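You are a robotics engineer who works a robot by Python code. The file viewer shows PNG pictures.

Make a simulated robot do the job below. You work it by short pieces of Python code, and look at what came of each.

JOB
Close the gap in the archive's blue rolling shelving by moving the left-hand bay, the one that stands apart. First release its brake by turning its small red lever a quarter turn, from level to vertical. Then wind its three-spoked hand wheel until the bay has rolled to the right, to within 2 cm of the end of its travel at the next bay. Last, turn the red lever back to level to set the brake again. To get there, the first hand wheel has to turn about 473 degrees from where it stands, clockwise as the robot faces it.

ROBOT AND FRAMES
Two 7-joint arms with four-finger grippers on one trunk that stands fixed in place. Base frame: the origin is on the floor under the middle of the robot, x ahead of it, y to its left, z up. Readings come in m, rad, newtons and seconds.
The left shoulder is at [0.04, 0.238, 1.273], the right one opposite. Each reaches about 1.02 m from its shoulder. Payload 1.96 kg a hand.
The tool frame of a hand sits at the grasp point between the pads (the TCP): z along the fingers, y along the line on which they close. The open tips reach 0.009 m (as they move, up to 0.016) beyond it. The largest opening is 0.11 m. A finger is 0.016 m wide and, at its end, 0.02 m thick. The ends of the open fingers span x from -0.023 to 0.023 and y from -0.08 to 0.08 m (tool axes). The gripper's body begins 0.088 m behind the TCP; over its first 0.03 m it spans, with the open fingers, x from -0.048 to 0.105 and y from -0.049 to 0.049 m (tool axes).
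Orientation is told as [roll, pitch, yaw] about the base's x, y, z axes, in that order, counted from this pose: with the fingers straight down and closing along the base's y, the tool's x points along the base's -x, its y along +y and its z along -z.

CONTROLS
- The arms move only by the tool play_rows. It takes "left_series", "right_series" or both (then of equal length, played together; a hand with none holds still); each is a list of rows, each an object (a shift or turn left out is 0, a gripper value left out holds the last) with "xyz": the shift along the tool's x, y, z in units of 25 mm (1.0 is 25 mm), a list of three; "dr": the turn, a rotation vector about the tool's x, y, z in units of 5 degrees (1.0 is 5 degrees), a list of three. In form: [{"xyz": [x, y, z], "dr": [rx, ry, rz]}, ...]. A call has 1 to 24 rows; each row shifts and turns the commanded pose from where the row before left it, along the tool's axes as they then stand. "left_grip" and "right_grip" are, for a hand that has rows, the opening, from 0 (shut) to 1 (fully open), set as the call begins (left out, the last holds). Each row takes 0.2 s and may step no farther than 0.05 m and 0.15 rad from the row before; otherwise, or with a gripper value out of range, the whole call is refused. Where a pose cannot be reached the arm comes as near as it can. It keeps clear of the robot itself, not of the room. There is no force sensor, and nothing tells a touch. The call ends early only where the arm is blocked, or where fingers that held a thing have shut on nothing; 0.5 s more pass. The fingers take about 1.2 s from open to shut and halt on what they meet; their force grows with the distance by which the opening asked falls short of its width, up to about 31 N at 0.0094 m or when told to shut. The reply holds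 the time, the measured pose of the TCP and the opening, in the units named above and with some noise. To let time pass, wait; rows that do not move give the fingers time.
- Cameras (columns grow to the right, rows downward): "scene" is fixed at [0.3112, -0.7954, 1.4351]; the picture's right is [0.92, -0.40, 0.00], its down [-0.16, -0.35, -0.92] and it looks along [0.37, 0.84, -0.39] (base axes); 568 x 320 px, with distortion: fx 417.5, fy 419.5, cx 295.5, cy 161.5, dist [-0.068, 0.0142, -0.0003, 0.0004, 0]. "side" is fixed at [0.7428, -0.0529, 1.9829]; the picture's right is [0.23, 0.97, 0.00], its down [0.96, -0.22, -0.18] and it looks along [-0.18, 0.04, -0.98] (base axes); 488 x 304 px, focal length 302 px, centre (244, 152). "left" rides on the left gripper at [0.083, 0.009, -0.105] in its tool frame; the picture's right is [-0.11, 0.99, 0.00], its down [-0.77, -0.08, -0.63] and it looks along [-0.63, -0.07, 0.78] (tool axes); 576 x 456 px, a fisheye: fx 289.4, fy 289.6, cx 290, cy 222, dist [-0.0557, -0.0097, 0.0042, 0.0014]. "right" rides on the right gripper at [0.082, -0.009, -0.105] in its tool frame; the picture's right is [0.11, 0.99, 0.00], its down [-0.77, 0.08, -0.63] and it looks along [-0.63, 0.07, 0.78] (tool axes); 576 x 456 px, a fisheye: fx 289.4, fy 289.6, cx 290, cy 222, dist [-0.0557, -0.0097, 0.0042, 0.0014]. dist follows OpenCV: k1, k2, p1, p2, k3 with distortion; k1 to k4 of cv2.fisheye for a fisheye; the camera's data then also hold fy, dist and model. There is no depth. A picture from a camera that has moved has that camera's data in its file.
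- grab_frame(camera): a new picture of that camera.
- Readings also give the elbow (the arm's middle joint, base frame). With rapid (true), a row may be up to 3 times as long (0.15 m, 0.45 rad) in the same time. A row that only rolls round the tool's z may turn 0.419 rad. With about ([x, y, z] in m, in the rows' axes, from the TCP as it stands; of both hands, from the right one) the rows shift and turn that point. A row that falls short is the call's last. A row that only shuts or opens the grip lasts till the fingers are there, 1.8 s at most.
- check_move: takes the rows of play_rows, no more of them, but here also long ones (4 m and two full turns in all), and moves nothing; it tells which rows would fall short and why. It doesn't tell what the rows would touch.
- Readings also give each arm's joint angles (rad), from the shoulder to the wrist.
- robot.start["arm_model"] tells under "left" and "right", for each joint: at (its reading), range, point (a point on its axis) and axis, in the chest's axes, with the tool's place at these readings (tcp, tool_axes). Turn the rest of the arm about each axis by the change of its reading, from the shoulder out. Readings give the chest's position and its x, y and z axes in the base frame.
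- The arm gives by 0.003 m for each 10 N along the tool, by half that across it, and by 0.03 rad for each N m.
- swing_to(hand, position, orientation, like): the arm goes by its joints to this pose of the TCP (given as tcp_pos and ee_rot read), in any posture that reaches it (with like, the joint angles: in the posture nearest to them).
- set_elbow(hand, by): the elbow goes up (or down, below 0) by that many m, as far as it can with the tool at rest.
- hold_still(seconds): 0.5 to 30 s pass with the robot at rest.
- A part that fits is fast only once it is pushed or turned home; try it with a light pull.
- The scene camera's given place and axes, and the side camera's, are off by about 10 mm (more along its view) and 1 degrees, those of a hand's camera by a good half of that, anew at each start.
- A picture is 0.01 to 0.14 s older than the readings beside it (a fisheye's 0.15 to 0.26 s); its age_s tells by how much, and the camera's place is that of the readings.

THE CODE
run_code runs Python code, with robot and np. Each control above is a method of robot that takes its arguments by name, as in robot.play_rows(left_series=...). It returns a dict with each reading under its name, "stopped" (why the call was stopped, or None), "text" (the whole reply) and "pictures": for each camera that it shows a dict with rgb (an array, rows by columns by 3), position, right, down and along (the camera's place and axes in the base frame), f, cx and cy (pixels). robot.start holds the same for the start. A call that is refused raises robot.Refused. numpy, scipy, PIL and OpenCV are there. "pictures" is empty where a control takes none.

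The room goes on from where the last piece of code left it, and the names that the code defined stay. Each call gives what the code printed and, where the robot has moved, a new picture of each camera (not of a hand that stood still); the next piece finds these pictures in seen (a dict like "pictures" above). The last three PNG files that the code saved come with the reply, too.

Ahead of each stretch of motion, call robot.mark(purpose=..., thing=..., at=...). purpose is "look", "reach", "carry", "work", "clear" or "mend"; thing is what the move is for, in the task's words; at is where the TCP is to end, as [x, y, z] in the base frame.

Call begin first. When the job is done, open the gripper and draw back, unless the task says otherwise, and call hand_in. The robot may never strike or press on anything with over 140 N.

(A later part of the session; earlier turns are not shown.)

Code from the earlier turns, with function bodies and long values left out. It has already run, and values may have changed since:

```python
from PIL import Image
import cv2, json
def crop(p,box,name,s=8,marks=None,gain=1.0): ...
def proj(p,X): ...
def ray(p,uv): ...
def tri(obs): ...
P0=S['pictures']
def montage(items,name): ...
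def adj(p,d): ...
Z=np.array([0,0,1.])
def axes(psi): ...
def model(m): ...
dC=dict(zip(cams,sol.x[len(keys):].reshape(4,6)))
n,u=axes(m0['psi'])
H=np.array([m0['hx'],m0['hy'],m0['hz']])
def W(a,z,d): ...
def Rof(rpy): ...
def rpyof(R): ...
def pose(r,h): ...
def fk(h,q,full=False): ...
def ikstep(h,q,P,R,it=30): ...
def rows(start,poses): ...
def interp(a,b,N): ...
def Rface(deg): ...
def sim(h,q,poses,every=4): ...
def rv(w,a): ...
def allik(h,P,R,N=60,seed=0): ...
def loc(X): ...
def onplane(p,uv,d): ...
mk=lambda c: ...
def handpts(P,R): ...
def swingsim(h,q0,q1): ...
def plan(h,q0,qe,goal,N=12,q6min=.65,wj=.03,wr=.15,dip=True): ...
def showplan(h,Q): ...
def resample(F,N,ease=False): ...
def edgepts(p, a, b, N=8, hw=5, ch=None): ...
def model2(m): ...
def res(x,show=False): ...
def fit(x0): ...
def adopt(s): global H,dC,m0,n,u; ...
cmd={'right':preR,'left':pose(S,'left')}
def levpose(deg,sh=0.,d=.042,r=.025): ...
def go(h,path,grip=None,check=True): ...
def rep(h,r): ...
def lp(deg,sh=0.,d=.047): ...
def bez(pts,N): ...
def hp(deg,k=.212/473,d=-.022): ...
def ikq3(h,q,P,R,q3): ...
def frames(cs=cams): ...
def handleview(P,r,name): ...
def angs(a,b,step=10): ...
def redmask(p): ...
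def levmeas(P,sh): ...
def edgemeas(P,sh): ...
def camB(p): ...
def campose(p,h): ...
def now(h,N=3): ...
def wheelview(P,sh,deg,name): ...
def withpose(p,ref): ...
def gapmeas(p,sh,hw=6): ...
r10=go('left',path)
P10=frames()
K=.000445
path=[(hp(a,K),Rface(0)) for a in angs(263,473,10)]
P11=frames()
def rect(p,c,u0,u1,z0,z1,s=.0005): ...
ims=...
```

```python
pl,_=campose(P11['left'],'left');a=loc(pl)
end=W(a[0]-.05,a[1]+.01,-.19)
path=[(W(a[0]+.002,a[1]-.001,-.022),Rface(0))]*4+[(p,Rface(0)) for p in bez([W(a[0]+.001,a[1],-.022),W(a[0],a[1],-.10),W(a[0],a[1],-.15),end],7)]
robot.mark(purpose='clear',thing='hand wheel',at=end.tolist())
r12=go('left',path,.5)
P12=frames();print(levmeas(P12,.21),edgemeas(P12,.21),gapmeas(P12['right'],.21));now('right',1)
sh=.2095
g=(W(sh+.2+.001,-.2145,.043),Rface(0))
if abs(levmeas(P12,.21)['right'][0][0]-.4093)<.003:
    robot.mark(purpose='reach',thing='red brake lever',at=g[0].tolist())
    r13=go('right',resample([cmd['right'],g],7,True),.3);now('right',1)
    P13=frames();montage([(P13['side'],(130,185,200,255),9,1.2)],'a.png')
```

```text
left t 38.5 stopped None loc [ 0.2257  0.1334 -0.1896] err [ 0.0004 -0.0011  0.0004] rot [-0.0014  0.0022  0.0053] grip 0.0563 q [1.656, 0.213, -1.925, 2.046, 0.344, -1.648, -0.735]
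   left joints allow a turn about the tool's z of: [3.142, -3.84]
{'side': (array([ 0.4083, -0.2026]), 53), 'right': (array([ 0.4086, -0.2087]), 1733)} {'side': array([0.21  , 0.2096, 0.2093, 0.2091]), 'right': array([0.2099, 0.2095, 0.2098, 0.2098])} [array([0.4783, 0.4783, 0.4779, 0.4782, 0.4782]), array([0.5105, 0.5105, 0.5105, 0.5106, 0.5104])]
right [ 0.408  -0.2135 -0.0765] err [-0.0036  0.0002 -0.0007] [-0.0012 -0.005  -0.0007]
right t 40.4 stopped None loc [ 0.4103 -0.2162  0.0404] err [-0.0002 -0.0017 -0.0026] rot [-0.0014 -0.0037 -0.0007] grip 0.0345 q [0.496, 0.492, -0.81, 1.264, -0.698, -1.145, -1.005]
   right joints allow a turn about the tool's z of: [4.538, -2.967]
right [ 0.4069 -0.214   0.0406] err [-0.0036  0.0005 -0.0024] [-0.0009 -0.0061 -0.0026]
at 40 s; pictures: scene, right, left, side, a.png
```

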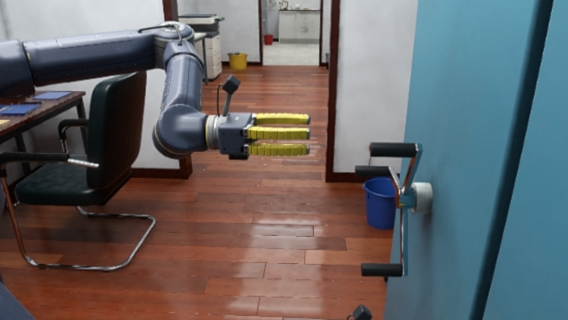

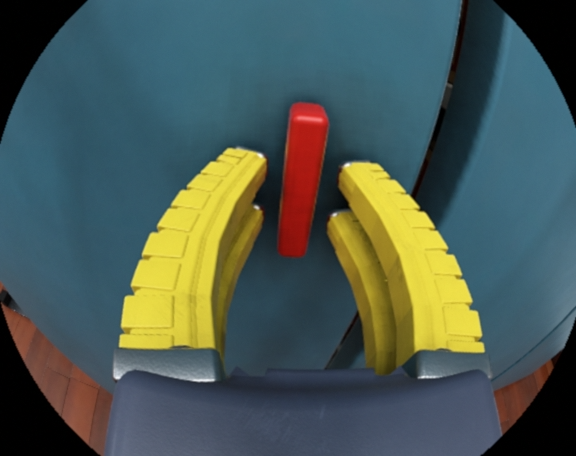

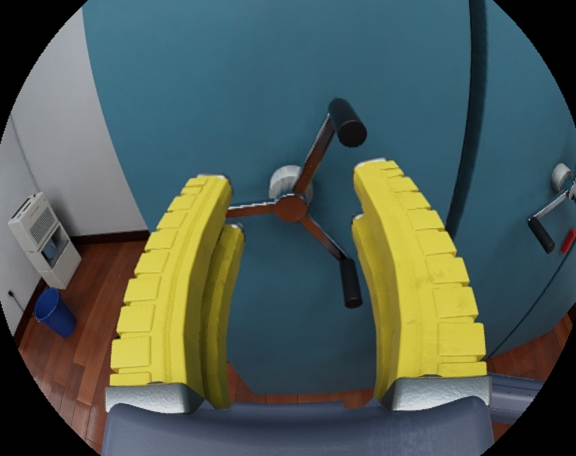

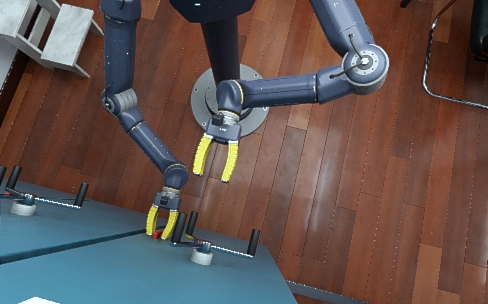

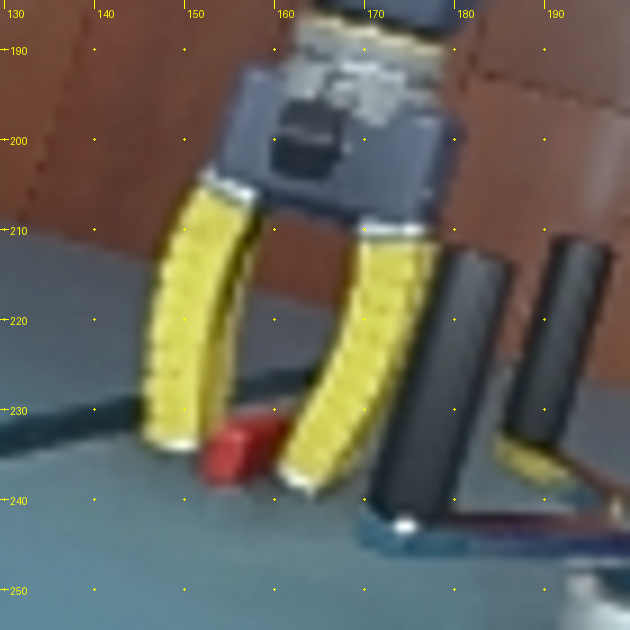

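```python
def lp2(deg): a=levpose(deg,.210,.0455);return (a[0]+Z*.0018,a[1])
robot.mark(purpose='reach',thing='red brake lever',at=lp2(90)[0].tolist())
r14=go('right',[lp2(90)]*3,0)
if .010<r14['right_grip_width']<.016:
    path=[lp2(a) for a in [87,81,74,66,58,50,42,34,26,18,10,4,0]]
    robot.mark(purpose='work',thing='red brake lever',at=path[-1][0].tolist())
    r15=go('right',path);now('right',1)
```

```text
right t 41.2 stopped None loc [ 0.4094 -0.2135  0.0435] err [-0.0006 -0.0003 -0.002 ] rot [-0.0014 -0.0008 -0.    ] grip 0.013 q [0.501, 0.49, -0.81, 1.258, -0.698, -1.141, -1.007]
   right joints allow a turn about the tool's z of: [4.538, -2.967]
right t 44.1 stopped None loc [ 0.3853 -0.2394  0.0431] err [ 0.0003 -0.0012 -0.0024] rot [-0.0012 -0.003  -0.    ] grip 0.0124 q [0.682, 0.503, -1.215, 1.133, -0.485, -1.347, -2.299]
   right joints allow a turn about the tool's z of: [5.76, -1.396]
right [ 0.3813 -0.2422  0.0429] err [-0.0037 -0.004  -0.0026] [-0.0001 -0.0037  0.0004]
at 44 s; pictures: scene, right, side
```

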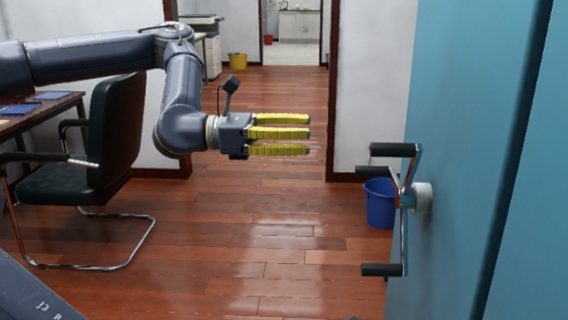

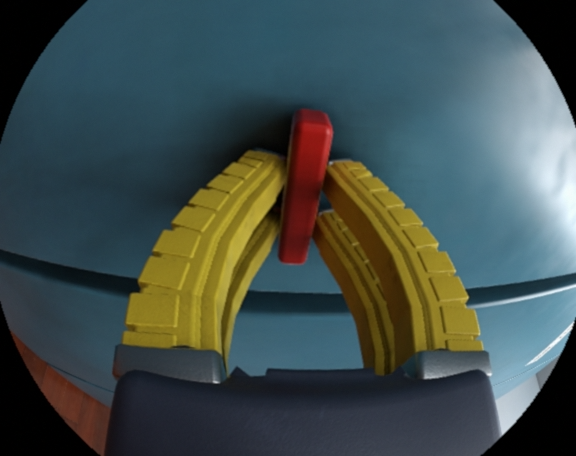

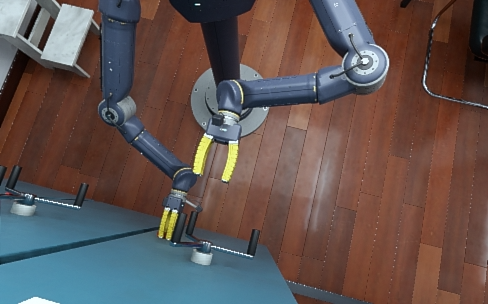

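```python
end=(W(.385,-.235,-.14),Rface(-90))
robot.mark(purpose='clear',thing='red brake lever',at=end[0].tolist())
r16=go('right',[cmd['right']]*3+resample([cmd['right'],end],8,True),.6)
P16=frames()
C=adj(P16['right'],dC['right']);k,lab,st,ce=cv2.connectedComponentsWithStats(redmask(P16['right']).astype(np.uint8))
uv=proj(C,W(.38,-.24,.045))[0];i=lab[int(uv[1]),int(uv[0])];ys,xs=np.where(lab==i)
if i>0:
    Q=np.array([onplane(C,(x,y),.042)[:2] for x,y in zip(xs,ys)]);v=np.linalg.svd(Q-Q.mean(0),full_matrices=False)[2][0]
    print('lever centre',Q.mean(0),'angle from level',np.degrees(np.arctan(v[1]/v[0])))
Cs=adj(P16['side'],dC['side']);a,b=proj(Cs,np.array([W(.21-.2683,z,.0636) for z in(-.95,-.4)]))
print('roll',[round(onplane(Cs,q,.0636)[0]+.2683,4) for q in edgepts(P16['side'],a,b,4,6)])
montage([(P0['side'],(0,150,340,304),2,1.2),(P16['side'],(0,150,340,304),2,1.2)],'a.png')
```

```text
right t 48.0 stopped None loc [ 0.3853 -0.2346 -0.1412] err [ 0.0003  0.0004 -0.0012] rot [ 0.0058 -0.001   0.    ] grip 0.0663 q [0.396, 0.562, -1.147, 1.66, -0.447, -1.754, -2.379]
   right joints allow a turn about the tool's z of: [6.109, -1.92]
lever centre [ 0.3785 -0.239 ] angle from level -0.03883229951352085
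roll [np.float64(0.2105), np.float64(0.2096), np.float64(0.2092), np.float64(0.2094)]
at 48 s; pictures: scene, right, side, a.png
```

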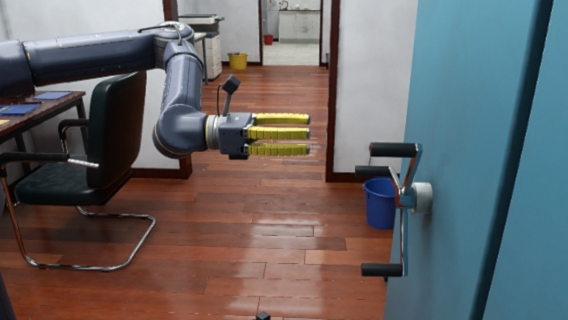

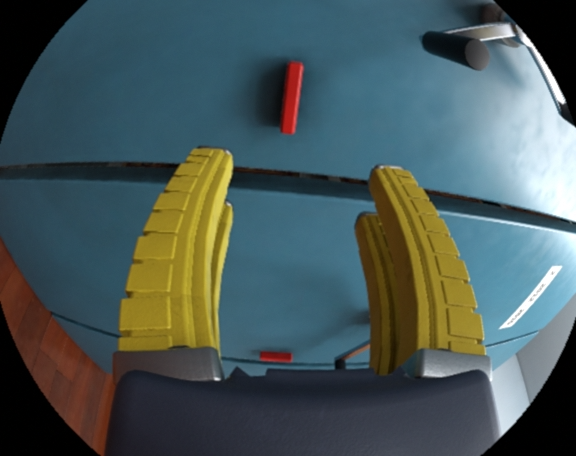

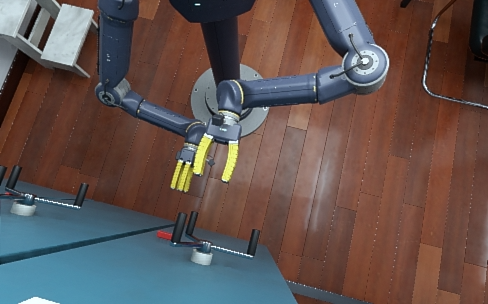

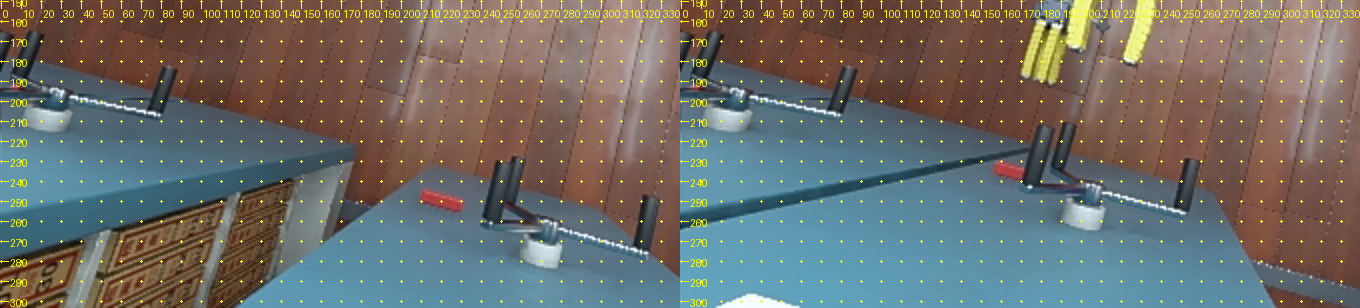

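Request:
hand_in()

```text
Handed in.
```

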